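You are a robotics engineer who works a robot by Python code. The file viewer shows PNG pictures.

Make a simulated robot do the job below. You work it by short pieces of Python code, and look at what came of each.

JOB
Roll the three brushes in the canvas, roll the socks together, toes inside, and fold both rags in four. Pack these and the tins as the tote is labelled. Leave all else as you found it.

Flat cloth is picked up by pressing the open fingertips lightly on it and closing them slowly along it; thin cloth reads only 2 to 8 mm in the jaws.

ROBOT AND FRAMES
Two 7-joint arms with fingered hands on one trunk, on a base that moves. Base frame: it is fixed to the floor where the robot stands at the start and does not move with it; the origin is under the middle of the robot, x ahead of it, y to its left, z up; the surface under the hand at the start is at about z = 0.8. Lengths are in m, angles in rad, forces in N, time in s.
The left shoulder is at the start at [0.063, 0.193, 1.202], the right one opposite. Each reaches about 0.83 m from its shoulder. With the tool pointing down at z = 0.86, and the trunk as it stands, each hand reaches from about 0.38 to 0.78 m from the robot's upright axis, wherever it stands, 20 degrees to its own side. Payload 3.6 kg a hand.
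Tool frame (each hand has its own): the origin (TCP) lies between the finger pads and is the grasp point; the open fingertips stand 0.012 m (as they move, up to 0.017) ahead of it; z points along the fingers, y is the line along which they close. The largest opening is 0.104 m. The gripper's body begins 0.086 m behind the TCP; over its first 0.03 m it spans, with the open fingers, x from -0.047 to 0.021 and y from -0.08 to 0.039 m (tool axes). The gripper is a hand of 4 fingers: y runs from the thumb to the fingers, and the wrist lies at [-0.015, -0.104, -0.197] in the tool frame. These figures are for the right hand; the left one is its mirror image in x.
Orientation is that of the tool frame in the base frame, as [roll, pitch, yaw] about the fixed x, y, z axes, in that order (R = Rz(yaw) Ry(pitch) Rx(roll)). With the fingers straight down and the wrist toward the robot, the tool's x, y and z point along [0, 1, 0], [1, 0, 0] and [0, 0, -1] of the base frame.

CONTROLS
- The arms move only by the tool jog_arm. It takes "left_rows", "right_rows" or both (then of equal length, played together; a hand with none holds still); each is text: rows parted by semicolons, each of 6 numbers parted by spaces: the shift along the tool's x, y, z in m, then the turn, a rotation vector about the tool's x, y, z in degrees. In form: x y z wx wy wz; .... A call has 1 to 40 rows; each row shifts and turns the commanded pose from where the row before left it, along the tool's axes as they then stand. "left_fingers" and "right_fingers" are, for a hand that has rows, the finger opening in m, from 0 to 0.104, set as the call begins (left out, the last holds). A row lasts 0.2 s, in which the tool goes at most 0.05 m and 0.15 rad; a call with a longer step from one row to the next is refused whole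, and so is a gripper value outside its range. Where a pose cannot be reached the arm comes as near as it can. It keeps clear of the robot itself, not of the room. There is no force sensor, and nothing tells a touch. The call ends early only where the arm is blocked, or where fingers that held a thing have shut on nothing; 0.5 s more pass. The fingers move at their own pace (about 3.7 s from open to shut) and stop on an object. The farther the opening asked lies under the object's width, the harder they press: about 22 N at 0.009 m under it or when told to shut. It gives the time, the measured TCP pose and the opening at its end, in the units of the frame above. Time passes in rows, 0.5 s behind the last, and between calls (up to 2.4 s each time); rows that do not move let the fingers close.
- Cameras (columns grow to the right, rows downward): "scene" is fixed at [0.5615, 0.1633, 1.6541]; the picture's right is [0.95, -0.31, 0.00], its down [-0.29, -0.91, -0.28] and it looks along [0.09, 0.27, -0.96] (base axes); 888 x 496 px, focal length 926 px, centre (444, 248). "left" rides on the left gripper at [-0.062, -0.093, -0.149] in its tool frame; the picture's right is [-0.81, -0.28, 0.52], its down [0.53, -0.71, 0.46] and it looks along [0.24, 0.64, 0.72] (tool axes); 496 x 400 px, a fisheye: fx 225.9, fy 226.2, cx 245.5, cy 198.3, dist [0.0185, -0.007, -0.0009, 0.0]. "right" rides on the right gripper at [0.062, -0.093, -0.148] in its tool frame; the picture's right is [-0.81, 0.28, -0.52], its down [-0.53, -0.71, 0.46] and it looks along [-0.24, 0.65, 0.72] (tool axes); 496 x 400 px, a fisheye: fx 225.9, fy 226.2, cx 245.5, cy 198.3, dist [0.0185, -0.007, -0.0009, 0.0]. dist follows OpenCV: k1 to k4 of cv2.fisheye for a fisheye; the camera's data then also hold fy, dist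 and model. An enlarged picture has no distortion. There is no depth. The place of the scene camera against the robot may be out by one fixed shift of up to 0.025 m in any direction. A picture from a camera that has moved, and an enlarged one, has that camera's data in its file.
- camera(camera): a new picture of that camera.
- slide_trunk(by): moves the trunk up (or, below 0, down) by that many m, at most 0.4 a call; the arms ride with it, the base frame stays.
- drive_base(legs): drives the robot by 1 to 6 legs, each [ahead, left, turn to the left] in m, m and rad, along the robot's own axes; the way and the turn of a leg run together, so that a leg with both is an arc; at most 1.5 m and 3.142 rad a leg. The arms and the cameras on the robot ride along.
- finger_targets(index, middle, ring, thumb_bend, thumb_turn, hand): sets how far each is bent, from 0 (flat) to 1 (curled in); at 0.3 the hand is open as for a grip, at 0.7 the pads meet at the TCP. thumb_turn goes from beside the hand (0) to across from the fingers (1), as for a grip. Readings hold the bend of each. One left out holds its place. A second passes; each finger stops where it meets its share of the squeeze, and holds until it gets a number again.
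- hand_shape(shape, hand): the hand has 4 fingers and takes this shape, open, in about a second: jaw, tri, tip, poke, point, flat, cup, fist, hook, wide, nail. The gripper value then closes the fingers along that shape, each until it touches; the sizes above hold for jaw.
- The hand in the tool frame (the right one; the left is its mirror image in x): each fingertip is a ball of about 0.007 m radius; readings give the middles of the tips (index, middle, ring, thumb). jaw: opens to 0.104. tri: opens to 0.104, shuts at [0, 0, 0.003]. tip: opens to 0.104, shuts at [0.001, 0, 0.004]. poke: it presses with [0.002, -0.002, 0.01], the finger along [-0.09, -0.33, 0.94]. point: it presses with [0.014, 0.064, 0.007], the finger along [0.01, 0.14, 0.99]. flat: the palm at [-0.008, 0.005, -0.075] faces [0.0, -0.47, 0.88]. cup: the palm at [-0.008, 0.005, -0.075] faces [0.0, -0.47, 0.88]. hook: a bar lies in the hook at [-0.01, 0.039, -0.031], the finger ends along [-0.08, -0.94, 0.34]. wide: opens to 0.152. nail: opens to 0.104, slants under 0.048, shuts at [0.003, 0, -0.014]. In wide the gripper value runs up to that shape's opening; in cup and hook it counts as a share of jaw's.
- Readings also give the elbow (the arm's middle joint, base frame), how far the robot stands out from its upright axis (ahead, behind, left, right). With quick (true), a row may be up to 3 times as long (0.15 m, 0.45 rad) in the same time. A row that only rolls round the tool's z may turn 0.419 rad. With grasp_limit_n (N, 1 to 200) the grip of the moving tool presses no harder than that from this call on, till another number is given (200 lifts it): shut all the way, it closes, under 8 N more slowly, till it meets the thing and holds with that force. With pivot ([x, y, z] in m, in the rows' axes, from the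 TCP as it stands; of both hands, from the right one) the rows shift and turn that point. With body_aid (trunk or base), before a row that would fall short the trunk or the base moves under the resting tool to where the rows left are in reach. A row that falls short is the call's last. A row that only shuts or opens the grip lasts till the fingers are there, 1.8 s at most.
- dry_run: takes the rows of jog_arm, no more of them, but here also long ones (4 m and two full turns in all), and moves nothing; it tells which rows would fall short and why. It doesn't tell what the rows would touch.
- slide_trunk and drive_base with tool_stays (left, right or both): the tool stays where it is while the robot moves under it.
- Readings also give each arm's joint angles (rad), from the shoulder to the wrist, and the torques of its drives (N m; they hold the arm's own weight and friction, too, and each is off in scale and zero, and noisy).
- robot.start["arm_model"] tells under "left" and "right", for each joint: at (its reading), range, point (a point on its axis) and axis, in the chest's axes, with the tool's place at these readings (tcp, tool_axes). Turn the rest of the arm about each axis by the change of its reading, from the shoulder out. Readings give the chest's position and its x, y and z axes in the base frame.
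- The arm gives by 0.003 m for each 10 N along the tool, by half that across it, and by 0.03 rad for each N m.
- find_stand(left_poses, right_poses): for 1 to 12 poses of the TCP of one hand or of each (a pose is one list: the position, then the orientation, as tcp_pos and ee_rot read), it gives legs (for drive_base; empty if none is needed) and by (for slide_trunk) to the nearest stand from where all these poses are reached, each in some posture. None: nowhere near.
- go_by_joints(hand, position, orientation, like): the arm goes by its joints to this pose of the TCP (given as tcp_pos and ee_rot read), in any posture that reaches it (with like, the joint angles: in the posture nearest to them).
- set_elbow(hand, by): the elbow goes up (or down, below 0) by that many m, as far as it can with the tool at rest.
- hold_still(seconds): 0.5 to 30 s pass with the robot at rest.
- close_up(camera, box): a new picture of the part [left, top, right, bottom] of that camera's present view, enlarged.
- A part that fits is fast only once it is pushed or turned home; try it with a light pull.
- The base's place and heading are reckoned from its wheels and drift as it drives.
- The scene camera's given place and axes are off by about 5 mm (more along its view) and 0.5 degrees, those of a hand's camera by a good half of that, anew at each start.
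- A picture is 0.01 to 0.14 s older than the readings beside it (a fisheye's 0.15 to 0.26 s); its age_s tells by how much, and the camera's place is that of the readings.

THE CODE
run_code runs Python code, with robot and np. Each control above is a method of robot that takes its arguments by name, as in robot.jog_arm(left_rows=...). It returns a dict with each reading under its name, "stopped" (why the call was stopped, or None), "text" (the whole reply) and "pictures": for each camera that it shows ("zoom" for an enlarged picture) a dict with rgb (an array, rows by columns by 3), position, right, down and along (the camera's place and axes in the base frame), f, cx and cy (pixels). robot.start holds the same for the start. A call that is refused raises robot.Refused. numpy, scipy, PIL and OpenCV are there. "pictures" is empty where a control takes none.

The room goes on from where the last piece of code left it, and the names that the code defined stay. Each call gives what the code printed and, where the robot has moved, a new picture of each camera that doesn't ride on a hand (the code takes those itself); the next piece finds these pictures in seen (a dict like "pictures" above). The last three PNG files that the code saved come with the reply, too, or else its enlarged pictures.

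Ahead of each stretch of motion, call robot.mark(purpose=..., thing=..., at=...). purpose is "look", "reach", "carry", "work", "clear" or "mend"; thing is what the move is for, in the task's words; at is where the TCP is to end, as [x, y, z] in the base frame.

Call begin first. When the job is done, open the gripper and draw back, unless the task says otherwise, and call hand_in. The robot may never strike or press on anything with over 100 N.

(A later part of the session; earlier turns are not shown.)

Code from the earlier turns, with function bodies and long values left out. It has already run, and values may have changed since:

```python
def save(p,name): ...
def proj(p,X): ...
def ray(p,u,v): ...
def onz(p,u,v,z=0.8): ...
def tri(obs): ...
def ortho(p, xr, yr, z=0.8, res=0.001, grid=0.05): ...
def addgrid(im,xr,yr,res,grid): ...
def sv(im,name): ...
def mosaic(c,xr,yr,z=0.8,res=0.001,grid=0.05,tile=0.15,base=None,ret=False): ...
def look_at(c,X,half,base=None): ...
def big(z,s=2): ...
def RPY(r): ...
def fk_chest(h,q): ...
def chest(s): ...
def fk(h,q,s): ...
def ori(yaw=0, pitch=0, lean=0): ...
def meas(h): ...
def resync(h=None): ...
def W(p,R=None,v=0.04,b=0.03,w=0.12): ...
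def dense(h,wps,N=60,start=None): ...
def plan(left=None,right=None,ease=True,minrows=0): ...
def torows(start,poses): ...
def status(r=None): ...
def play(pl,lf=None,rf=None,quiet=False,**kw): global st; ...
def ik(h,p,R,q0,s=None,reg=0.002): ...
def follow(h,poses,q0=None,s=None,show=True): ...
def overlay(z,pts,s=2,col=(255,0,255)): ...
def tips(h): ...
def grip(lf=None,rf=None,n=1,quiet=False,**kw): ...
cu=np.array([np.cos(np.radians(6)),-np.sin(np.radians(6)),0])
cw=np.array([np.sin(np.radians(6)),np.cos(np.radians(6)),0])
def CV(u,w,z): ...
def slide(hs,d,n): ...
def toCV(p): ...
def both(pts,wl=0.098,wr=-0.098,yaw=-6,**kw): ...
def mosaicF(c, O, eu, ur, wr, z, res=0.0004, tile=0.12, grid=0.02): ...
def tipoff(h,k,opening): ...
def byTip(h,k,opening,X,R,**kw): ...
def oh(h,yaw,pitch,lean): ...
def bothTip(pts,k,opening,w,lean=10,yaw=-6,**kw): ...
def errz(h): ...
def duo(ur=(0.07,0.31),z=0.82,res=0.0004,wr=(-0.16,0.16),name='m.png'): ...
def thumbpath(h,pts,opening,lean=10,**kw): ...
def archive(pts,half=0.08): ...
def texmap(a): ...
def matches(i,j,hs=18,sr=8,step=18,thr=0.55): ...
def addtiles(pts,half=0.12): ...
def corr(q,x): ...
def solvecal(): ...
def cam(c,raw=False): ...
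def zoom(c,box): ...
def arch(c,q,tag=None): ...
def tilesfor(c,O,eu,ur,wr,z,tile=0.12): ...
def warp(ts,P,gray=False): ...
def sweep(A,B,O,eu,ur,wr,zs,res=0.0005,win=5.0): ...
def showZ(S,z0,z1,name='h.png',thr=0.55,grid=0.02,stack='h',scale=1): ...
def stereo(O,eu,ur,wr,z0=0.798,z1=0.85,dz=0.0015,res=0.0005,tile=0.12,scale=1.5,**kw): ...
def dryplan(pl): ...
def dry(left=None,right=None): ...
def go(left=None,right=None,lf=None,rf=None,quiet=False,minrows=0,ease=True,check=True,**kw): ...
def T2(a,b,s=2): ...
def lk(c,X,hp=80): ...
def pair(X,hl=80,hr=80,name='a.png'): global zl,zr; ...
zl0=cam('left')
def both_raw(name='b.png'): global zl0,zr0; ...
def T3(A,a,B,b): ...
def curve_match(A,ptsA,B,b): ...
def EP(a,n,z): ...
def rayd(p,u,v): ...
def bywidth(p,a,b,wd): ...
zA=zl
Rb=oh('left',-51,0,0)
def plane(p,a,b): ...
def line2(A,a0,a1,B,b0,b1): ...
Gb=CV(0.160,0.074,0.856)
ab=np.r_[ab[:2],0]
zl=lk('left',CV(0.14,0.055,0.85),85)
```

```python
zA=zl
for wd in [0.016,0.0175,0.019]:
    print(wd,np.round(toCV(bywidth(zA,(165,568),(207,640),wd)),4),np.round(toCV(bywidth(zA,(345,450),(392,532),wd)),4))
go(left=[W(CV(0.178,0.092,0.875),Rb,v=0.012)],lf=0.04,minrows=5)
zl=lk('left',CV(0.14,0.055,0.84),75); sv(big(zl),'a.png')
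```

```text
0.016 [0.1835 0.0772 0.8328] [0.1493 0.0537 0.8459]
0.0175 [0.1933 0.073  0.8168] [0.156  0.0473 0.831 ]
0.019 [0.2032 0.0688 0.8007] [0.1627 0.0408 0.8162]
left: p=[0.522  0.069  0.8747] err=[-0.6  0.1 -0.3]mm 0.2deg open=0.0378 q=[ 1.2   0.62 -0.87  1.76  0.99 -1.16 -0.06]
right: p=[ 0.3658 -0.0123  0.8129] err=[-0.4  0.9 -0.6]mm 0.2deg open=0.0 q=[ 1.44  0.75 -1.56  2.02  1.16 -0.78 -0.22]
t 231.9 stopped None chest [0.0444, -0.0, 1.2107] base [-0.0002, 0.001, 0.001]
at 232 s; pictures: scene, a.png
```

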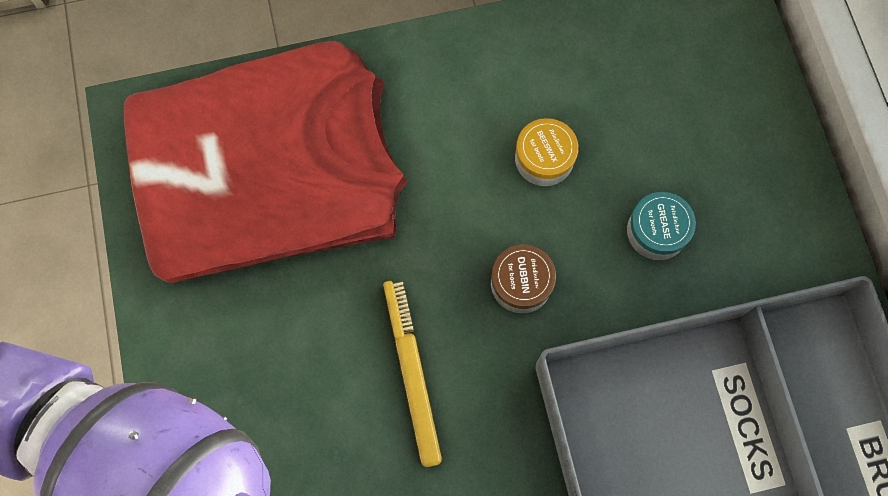

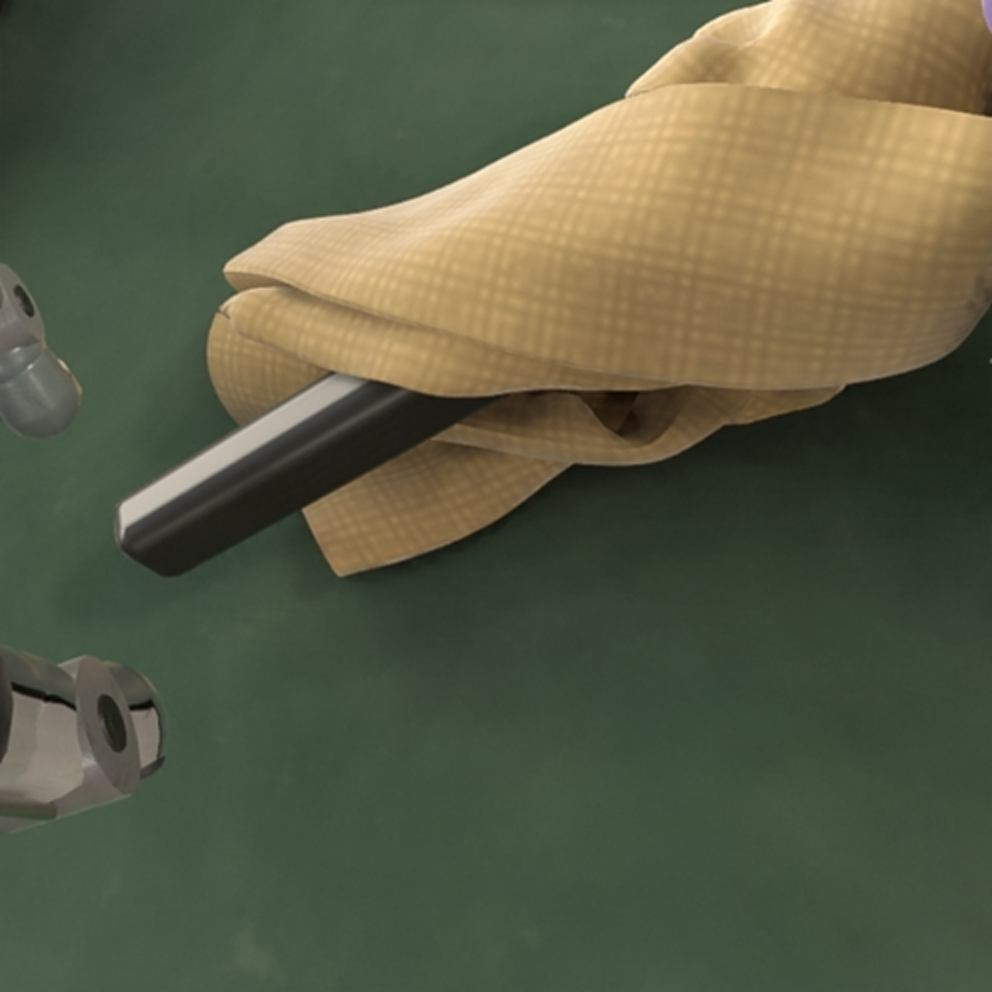

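```python
for a,b,n in [((147,603),(125,531),'end top edge'),((141,583),(121,504),'end far'),((190,649),(168,576),'end low'),((372,456),(368,381),'top edge at cloth'),((237,364),(224,270),'far fold'),((346,646),(338,576),'corner'),((228,410),(216,315),'far low')]:
    print(n,T3(zA,a,zl,b))
for wd in [0.016,0.0175]:
    print(wd,np.round(toCV(bywidth(zl,(145,489),(190,568),wd)),4),np.round(toCV(bywidth(zl,(333,373),(382,463),wd)),4))
```

```text
end top edge (array([0.1985, 0.0763, 0.8228]), array([0.0001, 0.0001]))
end far (array([0.2111, 0.0686, 0.8088]), array([0.0003, 0.0003]))
end low (array([0.1961, 0.0795, 0.8046]), array([0.0003, 0.0003]))
top edge at cloth (array([0.1603, 0.0366, 0.8235]), array([0.0006, 0.0006]))
far fold (array([0.1989, 0.0171, 0.8227]), array([0.0003, 0.0003]))
corner (array([0.167 , 0.0674, 0.7924]), array([0.0001, 0.0001]))
far low (array([0.2065, 0.0213, 0.8077]), array([0.0003, 0.0003]))
0.016 [0.1808 0.0762 0.8371] [0.1469 0.0534 0.8507]
0.0175 [0.1914 0.0729 0.8196] [0.1543 0.0479 0.8345]
at 232 s; pictures: none, as the robot has not moved
```

```python
Rb=oh('left',-60,0,0)
Gb=CV(0.177,0.064,0.820)
go(left=[W(CV(0.178,0.066,0.852),Rb,v=0.02,b=0.008),W(Gb,Rb,v=0.012)],lf=0.038,quiet=True)
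z3=lk('left',CV(0.17,0.06,0.825),55)
sv(big(z3),'a.png'); status()
```

```text
left: p=[0.5185 0.0406 0.8192] err=[-0.2 -0.5 -0.8]mm 0.1deg open=0.0374 q=[ 1.16  0.53 -0.93  1.6   1.03 -1.06 -0.28]
right: p=[ 0.3658 -0.0122  0.8129] err=[-0.4  1.  -0.6]mm 0.3deg open=0.0 q=[ 1.44  0.75 -1.56  2.02  1.16 -0.78 -0.22]
t 233.5 stopped None chest [0.0444, -0.0, 1.2107] base [-0.0002, 0.001, 0.001]
at 233 s; pictures: scene, a.png
```

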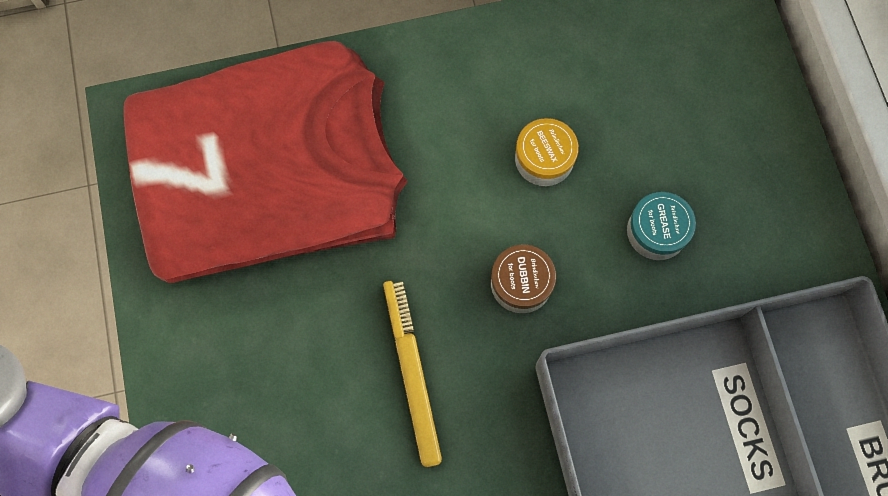

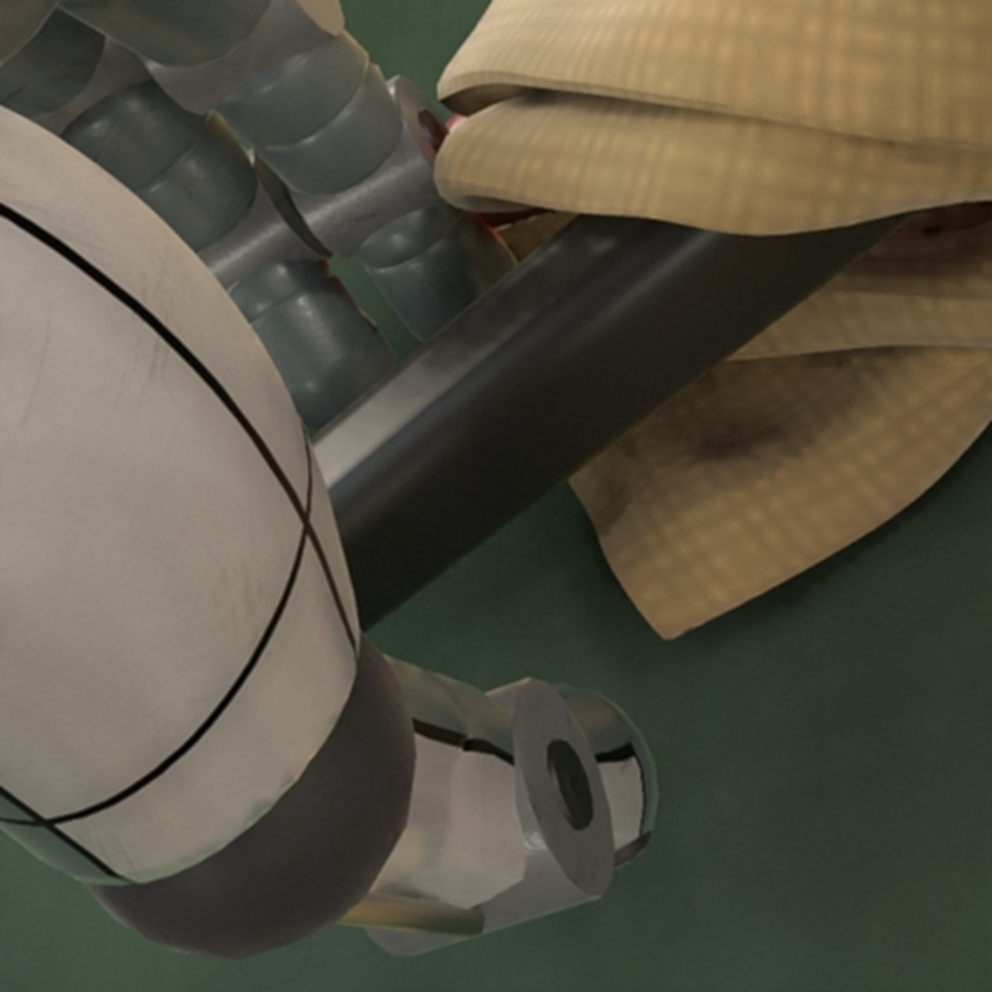

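```python
for wd in [0.016,0.0175,0.019]:
    print(wd,np.round(toCV(bywidth(z3,(345,415),(455,562),wd)),4),np.round(toCV(bywidth(z3,(575,218),(700,375),wd)),4))
print(line2(zl,(167,528),(357,418),z3,(400,488),(637,296)))
print(line2(zA,(186,604),(368,491),z3,(400,488),(637,296)))
```

```text
0.016 [0.1716 0.0657 0.8369] [0.1474 0.05   0.8451]
0.0175 [0.181  0.0625 0.8245] [0.1545 0.0453 0.8336]
0.019 [0.1904 0.0592 0.8122] [0.1616 0.0406 0.8221]
[array([0.1676, 0.067 , 0.8421]), array([0.1488, 0.049 , 0.8428])]
[array([0.1565, 0.0709, 0.8567]), array([0.1428, 0.053 , 0.8526])]
at 233 s; pictures: none, as the robot has not moved
```

```python
Gb=CV(0.178,0.066,0.829)
go(left=[W(Gb,Rb,v=0.004)],lf=0.0,minrows=6,grasp_limit_n=8,quiet=True)
grip(lf=0.0,n=1)
z3=lk('left',CV(0.16,0.055,0.83),70)
sv(big(z3),'a.png')
```

```text
left: p=[0.5192 0.0428 0.8282] err=[-0.7 -0.2 -0.8]mm 0.2deg open=0.0042 q=[ 1.17  0.54 -0.93  1.62  1.04 -1.08 -0.28]
right: p=[ 0.3659 -0.0123  0.8131] err=[-0.3  0.9 -0.4]mm 0.3deg open=0.0 q=[ 1.44  0.75 -1.56  2.02  1.16 -0.78 -0.22]
t 236.6 stopped None chest [0.0445, -0.0, 1.2107] base [-0.0002, 0.001, 0.001]
at 237 s; pictures: scene, a.png
```

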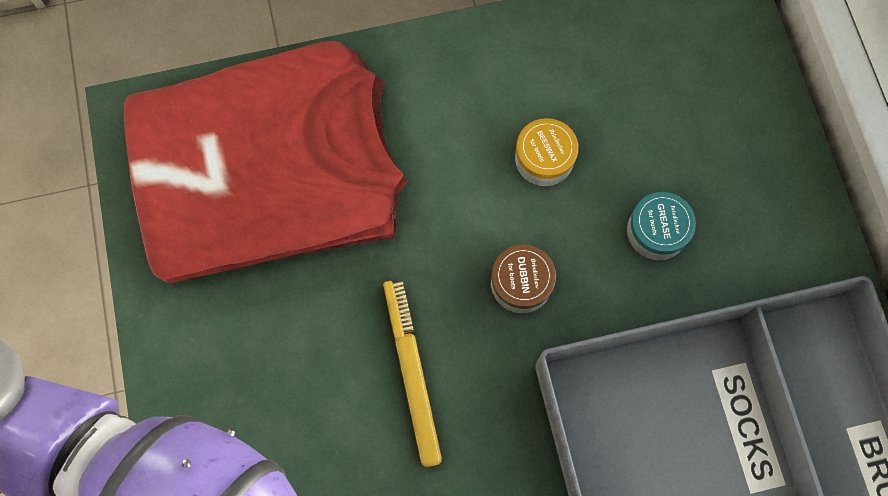

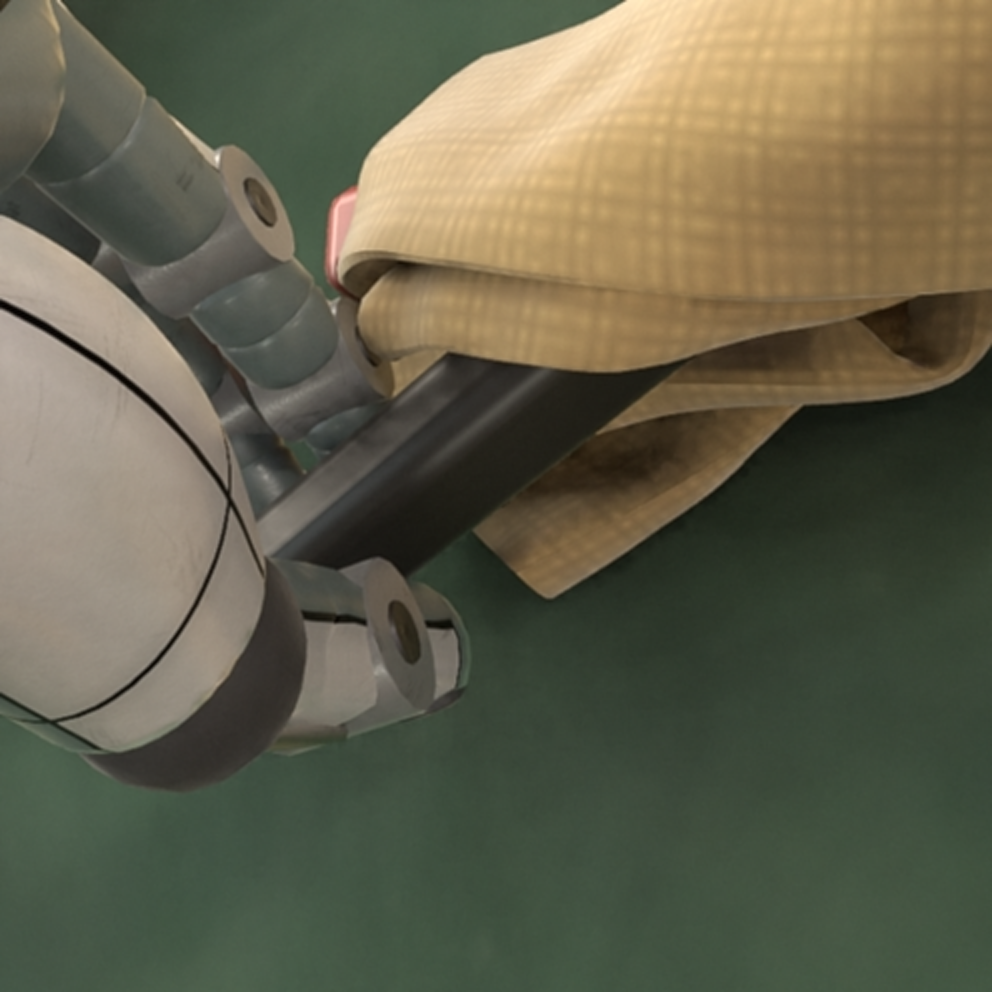

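```python
ab=np.r_[(cu*0.80+cw*0.60)[:2],0]
go(left=[W(Gb+0.05*ab,Rb,v=0.01)])
zl=lk('left',CV(0.16,0.05,0.83),85); sv(big(zl),'a.png'); both_raw()
```

```text
left: p=[0.5622 0.068  0.828 ] err=[-0.6 -0.7 -1. ]mm 0.2deg open=0.004 q=[ 1.24  0.5  -0.9   1.42  1.15 -1.07 -0.45]
right: p=[ 0.3663 -0.0121  0.8132] err=[ 0.1  1.1 -0.3]mm 0.3deg open=0.0 q=[ 1.44  0.75 -1.56  2.02  1.17 -0.78 -0.22]
t 238.8 stopped None chest [0.0445, -0.0, 1.2107] base [-0.0002, 0.001, 0.001]
at 240 s; pictures: scene, a.png, b.png
```

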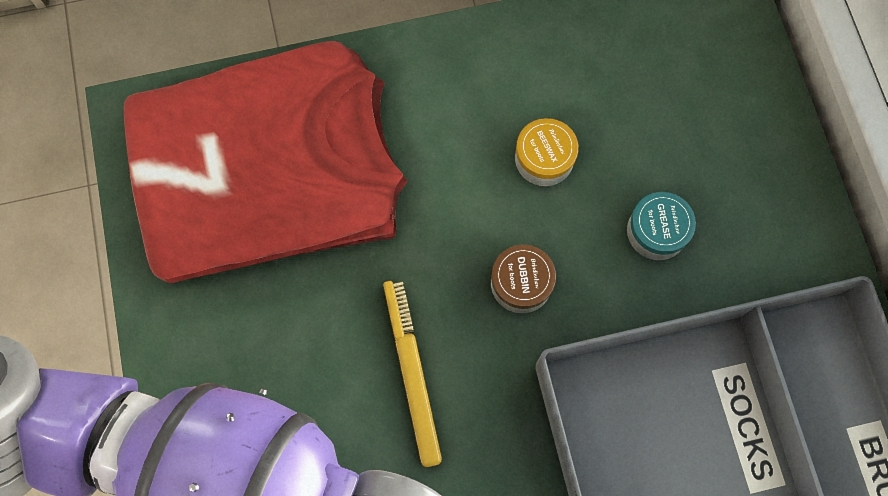

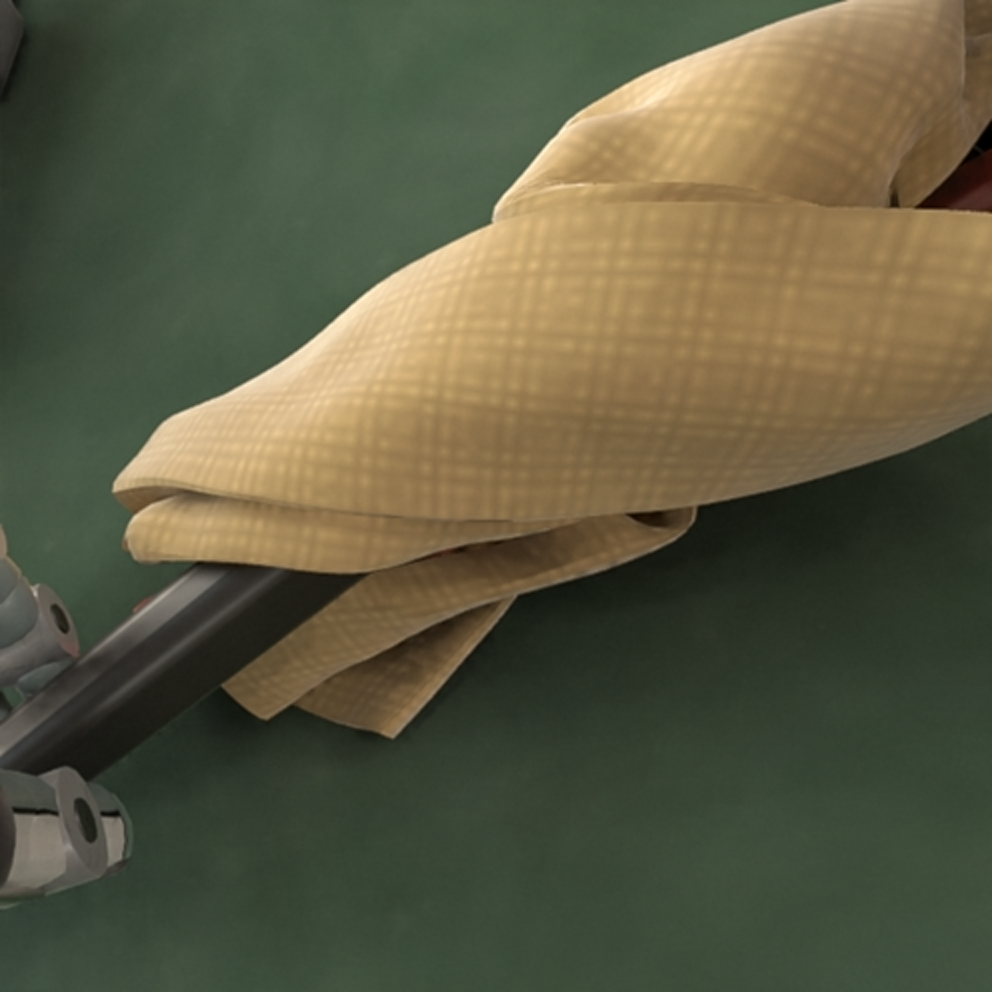

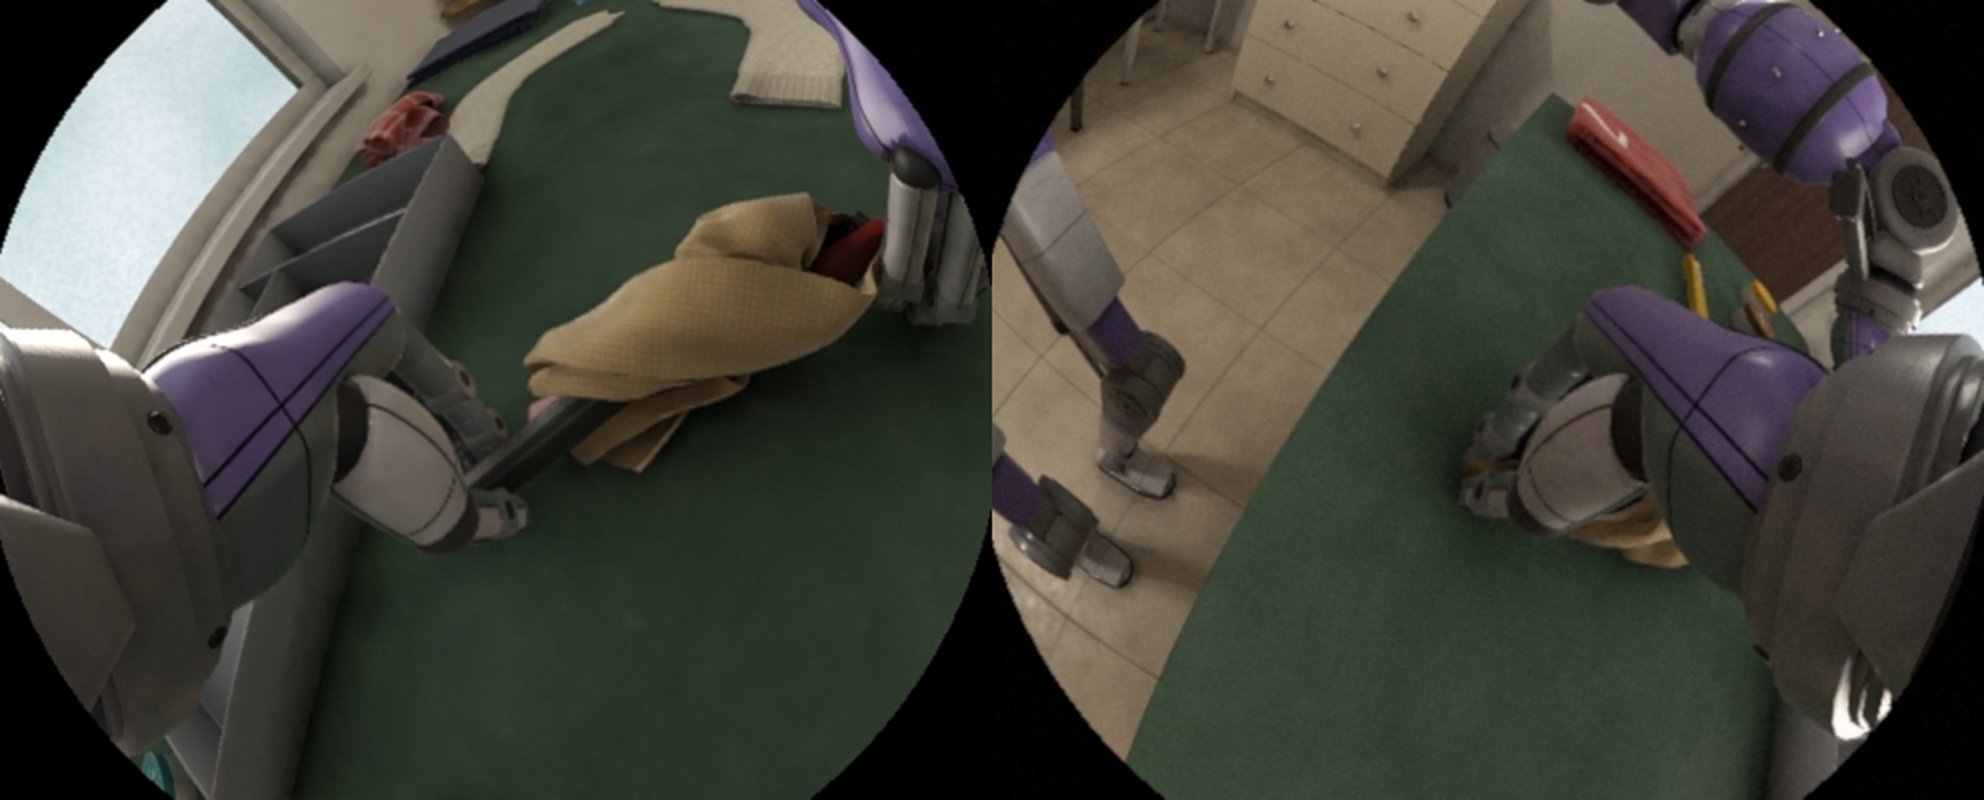

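```python
go(left=[W([0.566,0.135,0.836],oh('left',-47,0,0),v=0.014)])
zl=lk('left',CV(0.15,0.08,0.83),85); sv(big(zl),'a.png'); both_raw()
```

```text
left: p=[0.5657 0.1349 0.8357] err=[-0.3 -0.1 -0.3]mm 0.4deg open=0.004 q=[ 1.19  0.66 -0.85  1.52  1.09 -1.03 -0.26]
right: p=[ 0.3656 -0.0123  0.8129] err=[-0.6  0.9 -0.6]mm 0.2deg open=0.0 q=[ 1.44  0.75 -1.56  2.02  1.16 -0.78 -0.22]
t 241.7 stopped None chest [0.0445, -0.0001, 1.2105] base [-0.0002, 0.001, 0.001]
at 243 s; pictures: scene, a.png, b.png
```

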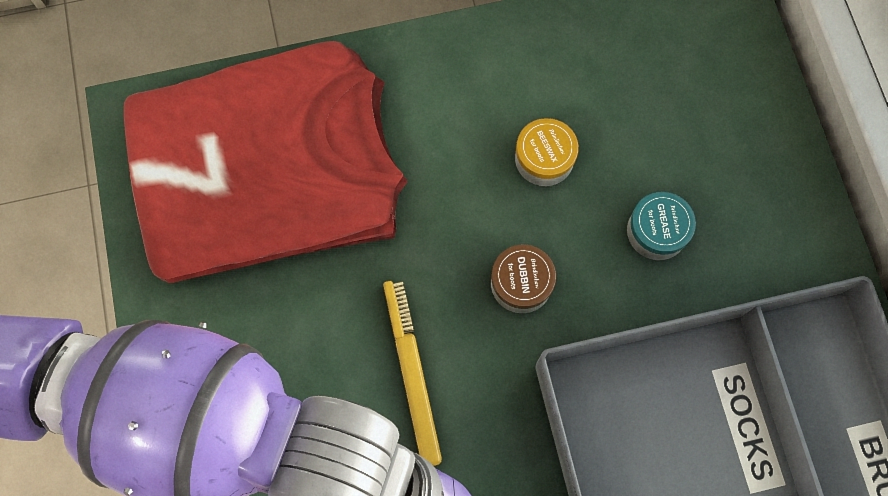

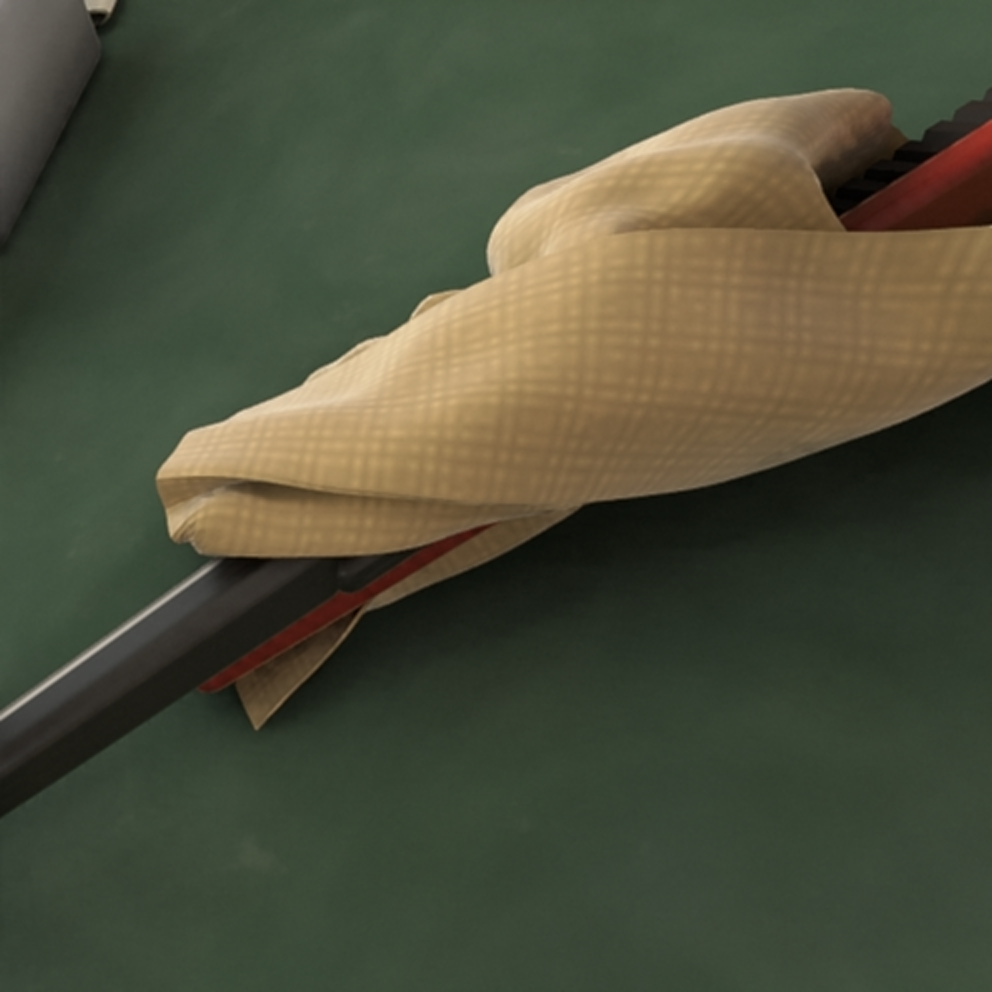

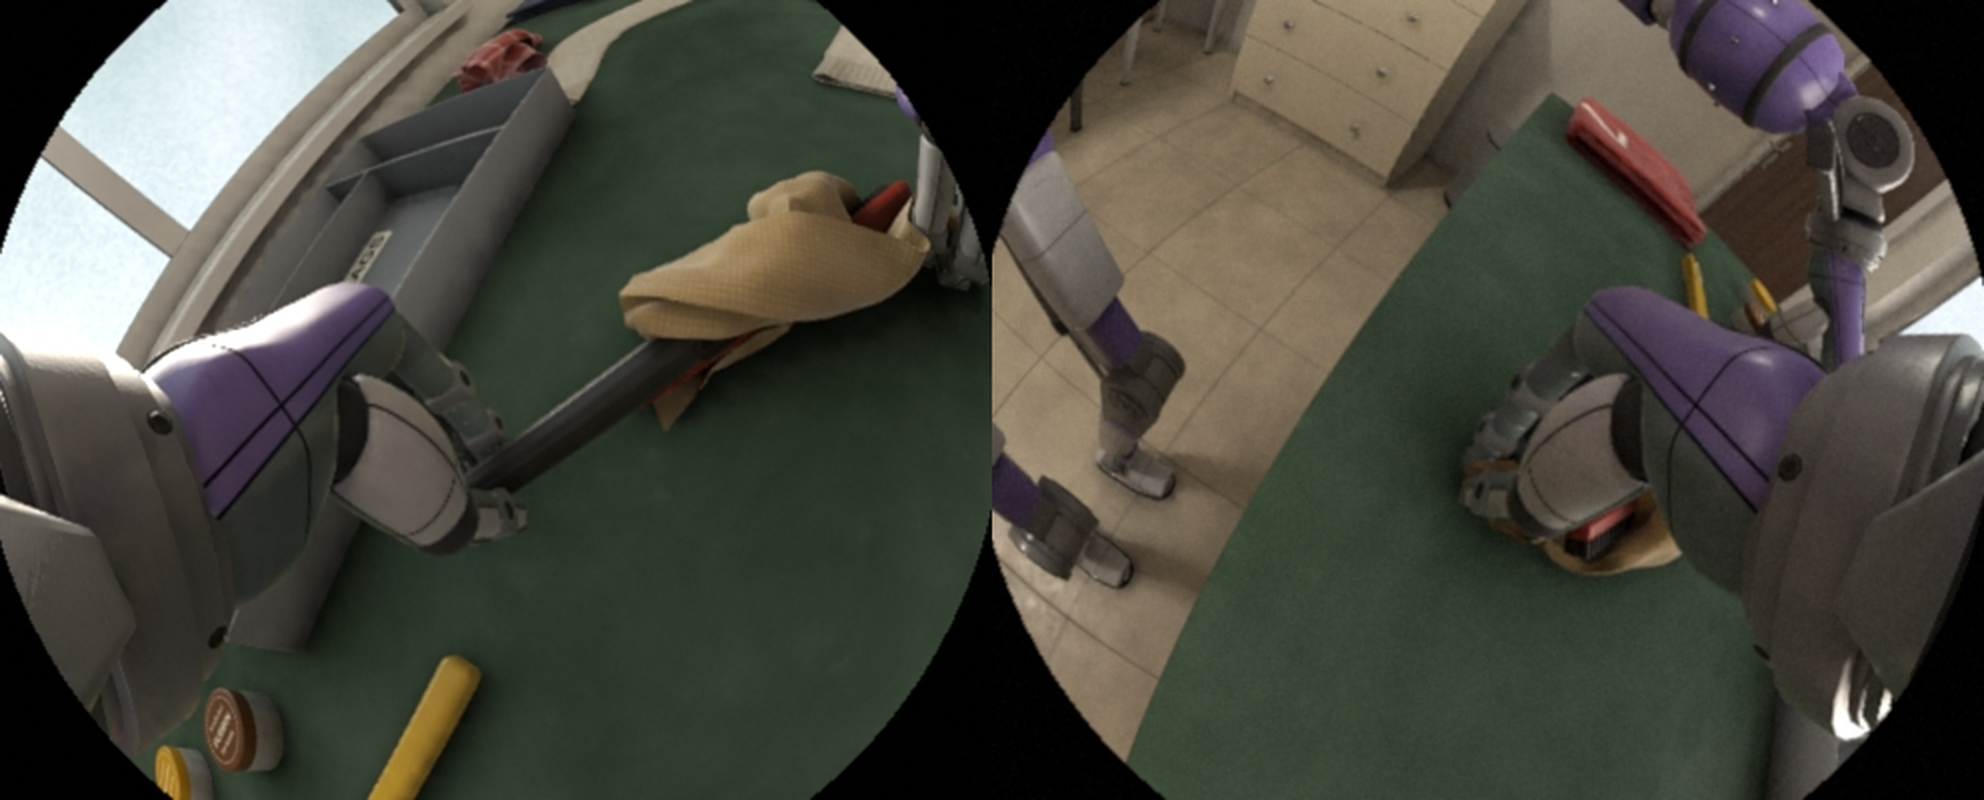

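```python
go(left=[W([0.578,0.228,0.848],oh('left',-37,0,0),v=0.016)])
zl=lk('left',CV(0.13,0.08,0.83),75); sv(big(zl),'a.png'); both_raw()
```

```text
left: p=[0.5774 0.2274 0.8476] err=[-0.6 -0.6 -0.4]mm 0.2deg open=0.0044 q=[ 1.15  0.8  -0.75  1.49  1.15 -1.01 -0.25]
right: p=[ 0.3658 -0.0123  0.813 ] err=[-0.4  0.9 -0.5]mm 0.3deg open=0.0 q=[ 1.44  0.75 -1.56  2.02  1.16 -0.78 -0.22]
t 244.5 stopped None chest [0.0445, 0.0001, 1.2105] base [-0.0002, 0.001, 0.001]
at 244 s; pictures: scene, a.png, b.png
```

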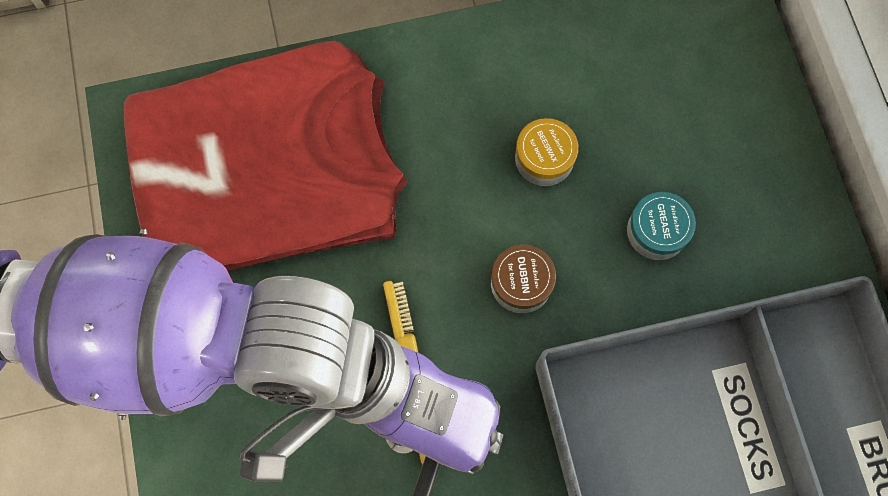

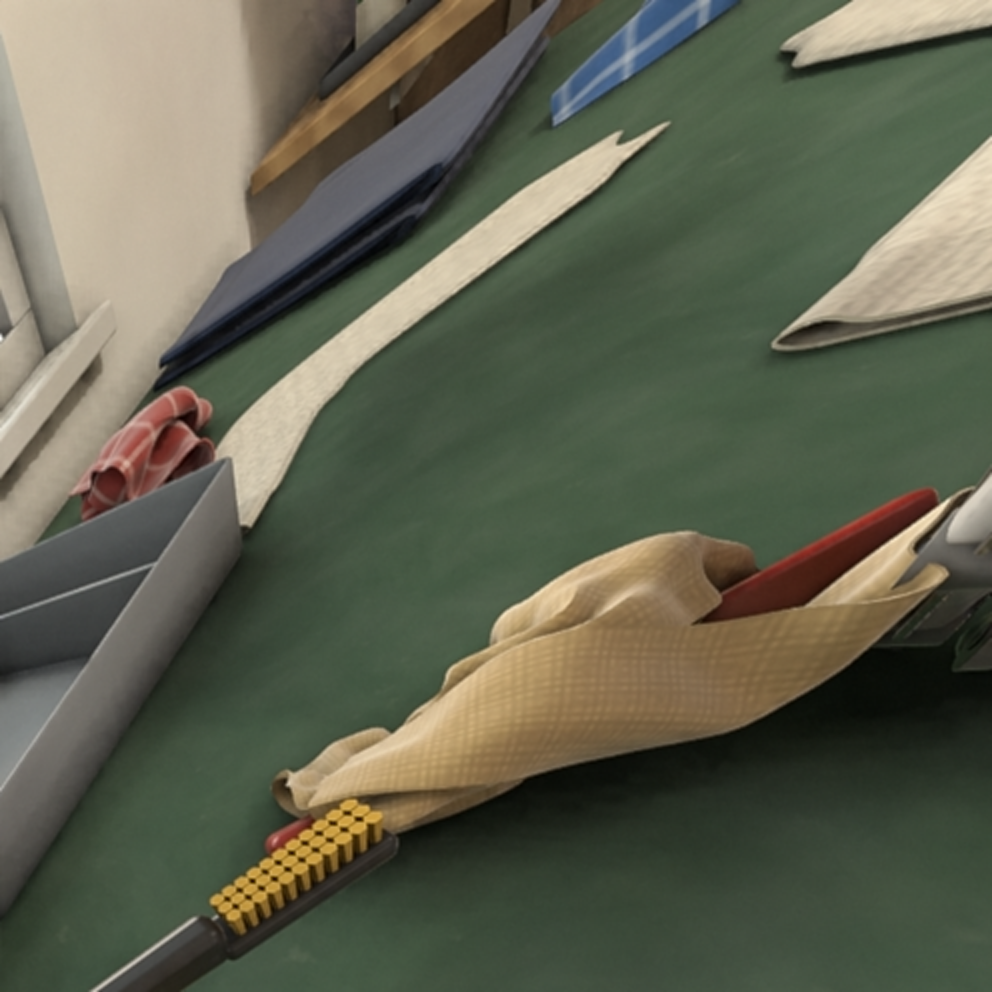

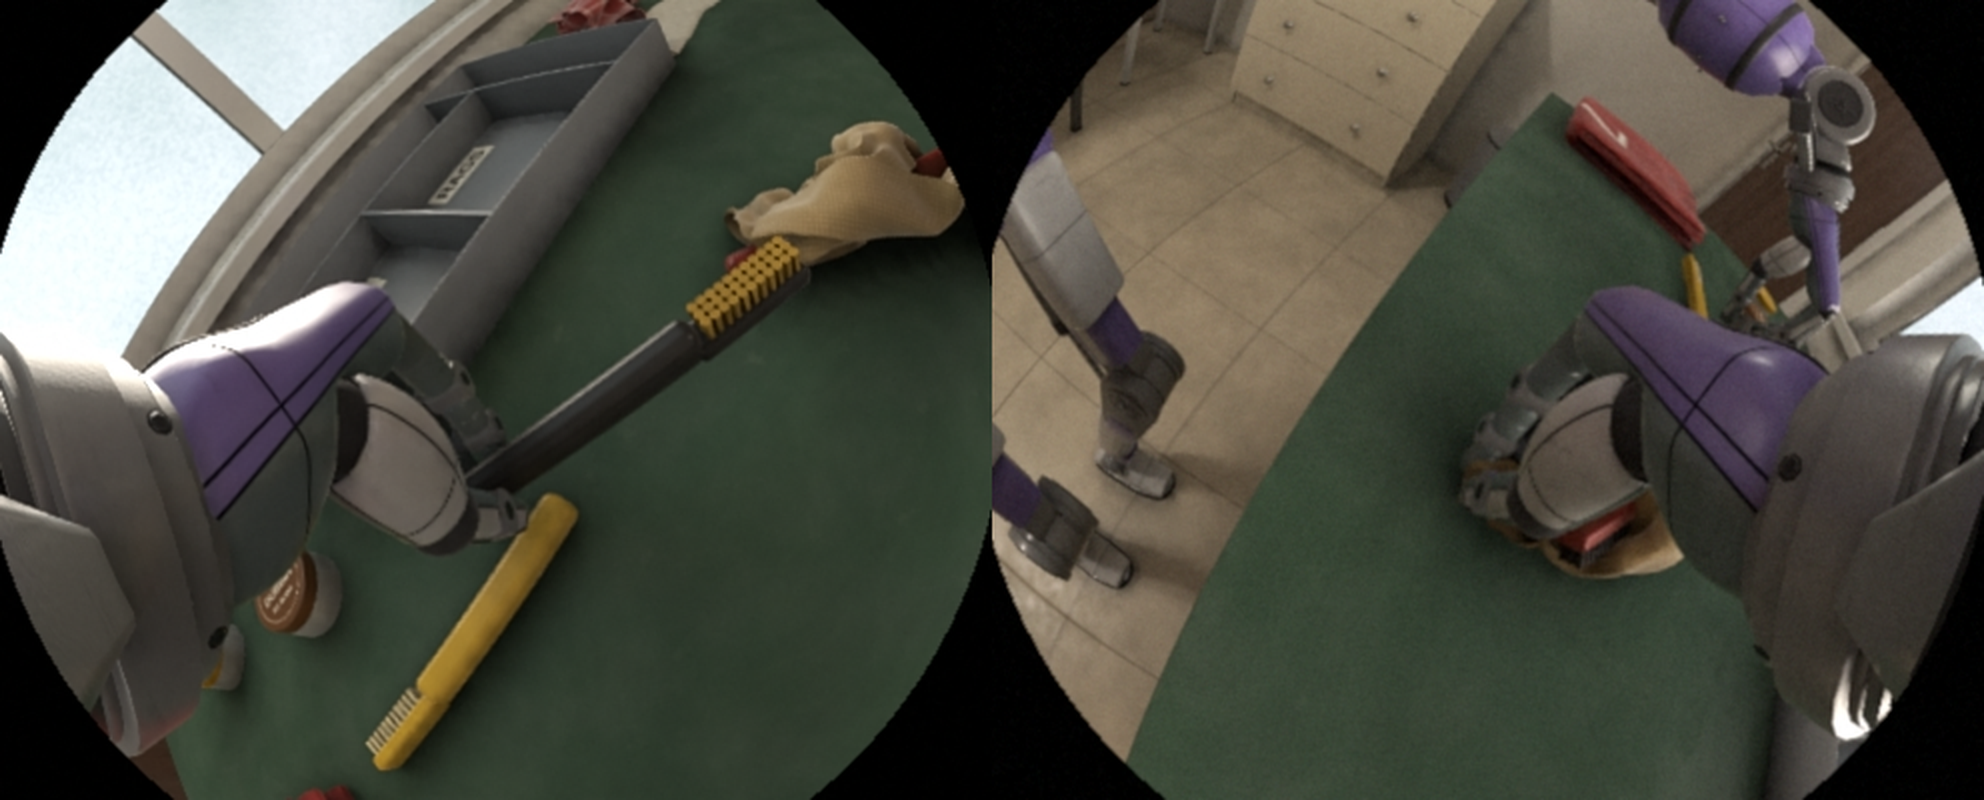

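```python
pm,Rm=meas('left')[:2]
for wd in [0.016,0.0175]:
    a=bywidth(zl0,(668,320),(697,365),wd); b=bywidth(zl0,(520,433),(548,475),wd)
    print(wd,Rm.T@(a-pm),Rm.T@(b-pm))
for zz in [0.86,0.87,0.88,0.89]:
    X=onz(zl0,803/2,272/2,zz); X2=onz(zl0,685/2,342/2,zz); print(zz,np.round(Rm.T@(X-pm),4),np.round(Rm.T@(X2-pm),4))
print(np.round(Rm.T@(onz(zl0,500/2,475/2,0.855)-pm),4))
```

```text
0.016 [-0.08727467 -0.01482413 -0.03512816] [-0.02994941 -0.0176121  -0.03106647]
0.0175 [-0.08950751 -0.00759765 -0.0244311 ] [-0.02680801 -0.01064699 -0.01998862]
0.86 [-0.1468 -0.0038 -0.0127] [-0.0927 -0.     -0.0126]
0.87 [-0.1407 -0.0103 -0.0227] [-0.0906 -0.0067 -0.0226]
0.88 [-0.1346 -0.0167 -0.0327] [-0.0885 -0.0135 -0.0326]
0.89 [-0.1285 -0.0232 -0.0427] [-0.0863 -0.0202 -0.0426]
[-0.0073 -0.003  -0.0074]
at 244 s; pictures: none, as the robot has not moved
```

```python
Rp=oh('left',-2,0,-13)
robot.mark(purpose='mend',thing='black brush',at=[0.535,0.355,0.8145])
go(left=[W([0.545,0.32,0.858],oh('left',-14,0,-7),v=0.035,b=0.03),W([0.535,0.355,0.835],Rp,v=0.025,b=0.01),W([0.535,0.355,0.8148],Rp,v=0.01)],quiet=True)
grip(lf=0.035,n=1,quiet=True)
robot.mark(purpose='mend',thing='red brush',at=[0.50,0.08,0.87])
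go(left=[W([0.535,0.355,0.86],Rp,v=0.03,b=0.02),W([0.53,0.14,0.88],oh('left',-42,-3,0))])
zl=lk('left',CV(0.13,0.05,0.83),80); sv(big(zl),'a.png'); both_raw()
```

```text
left: p=[0.5291 0.139  0.8793] err=[-0.9 -1.  -0.7]mm 0.1deg open=0.0344 q=[ 1.18  0.74 -0.81  1.77  1.01 -1.2   0.01]
right: p=[ 0.3659 -0.0123  0.813 ] err=[-0.3  0.9 -0.5]mm 0.3deg open=0.0 q=[ 1.44  0.75 -1.56  2.02  1.16 -0.78 -0.22]
t 250.2 stopped None chest [0.0446, -0.0001, 1.2104] base [-0.0002, 0.001, 0.001]
at 250 s; pictures: scene, a.png, b.png
```

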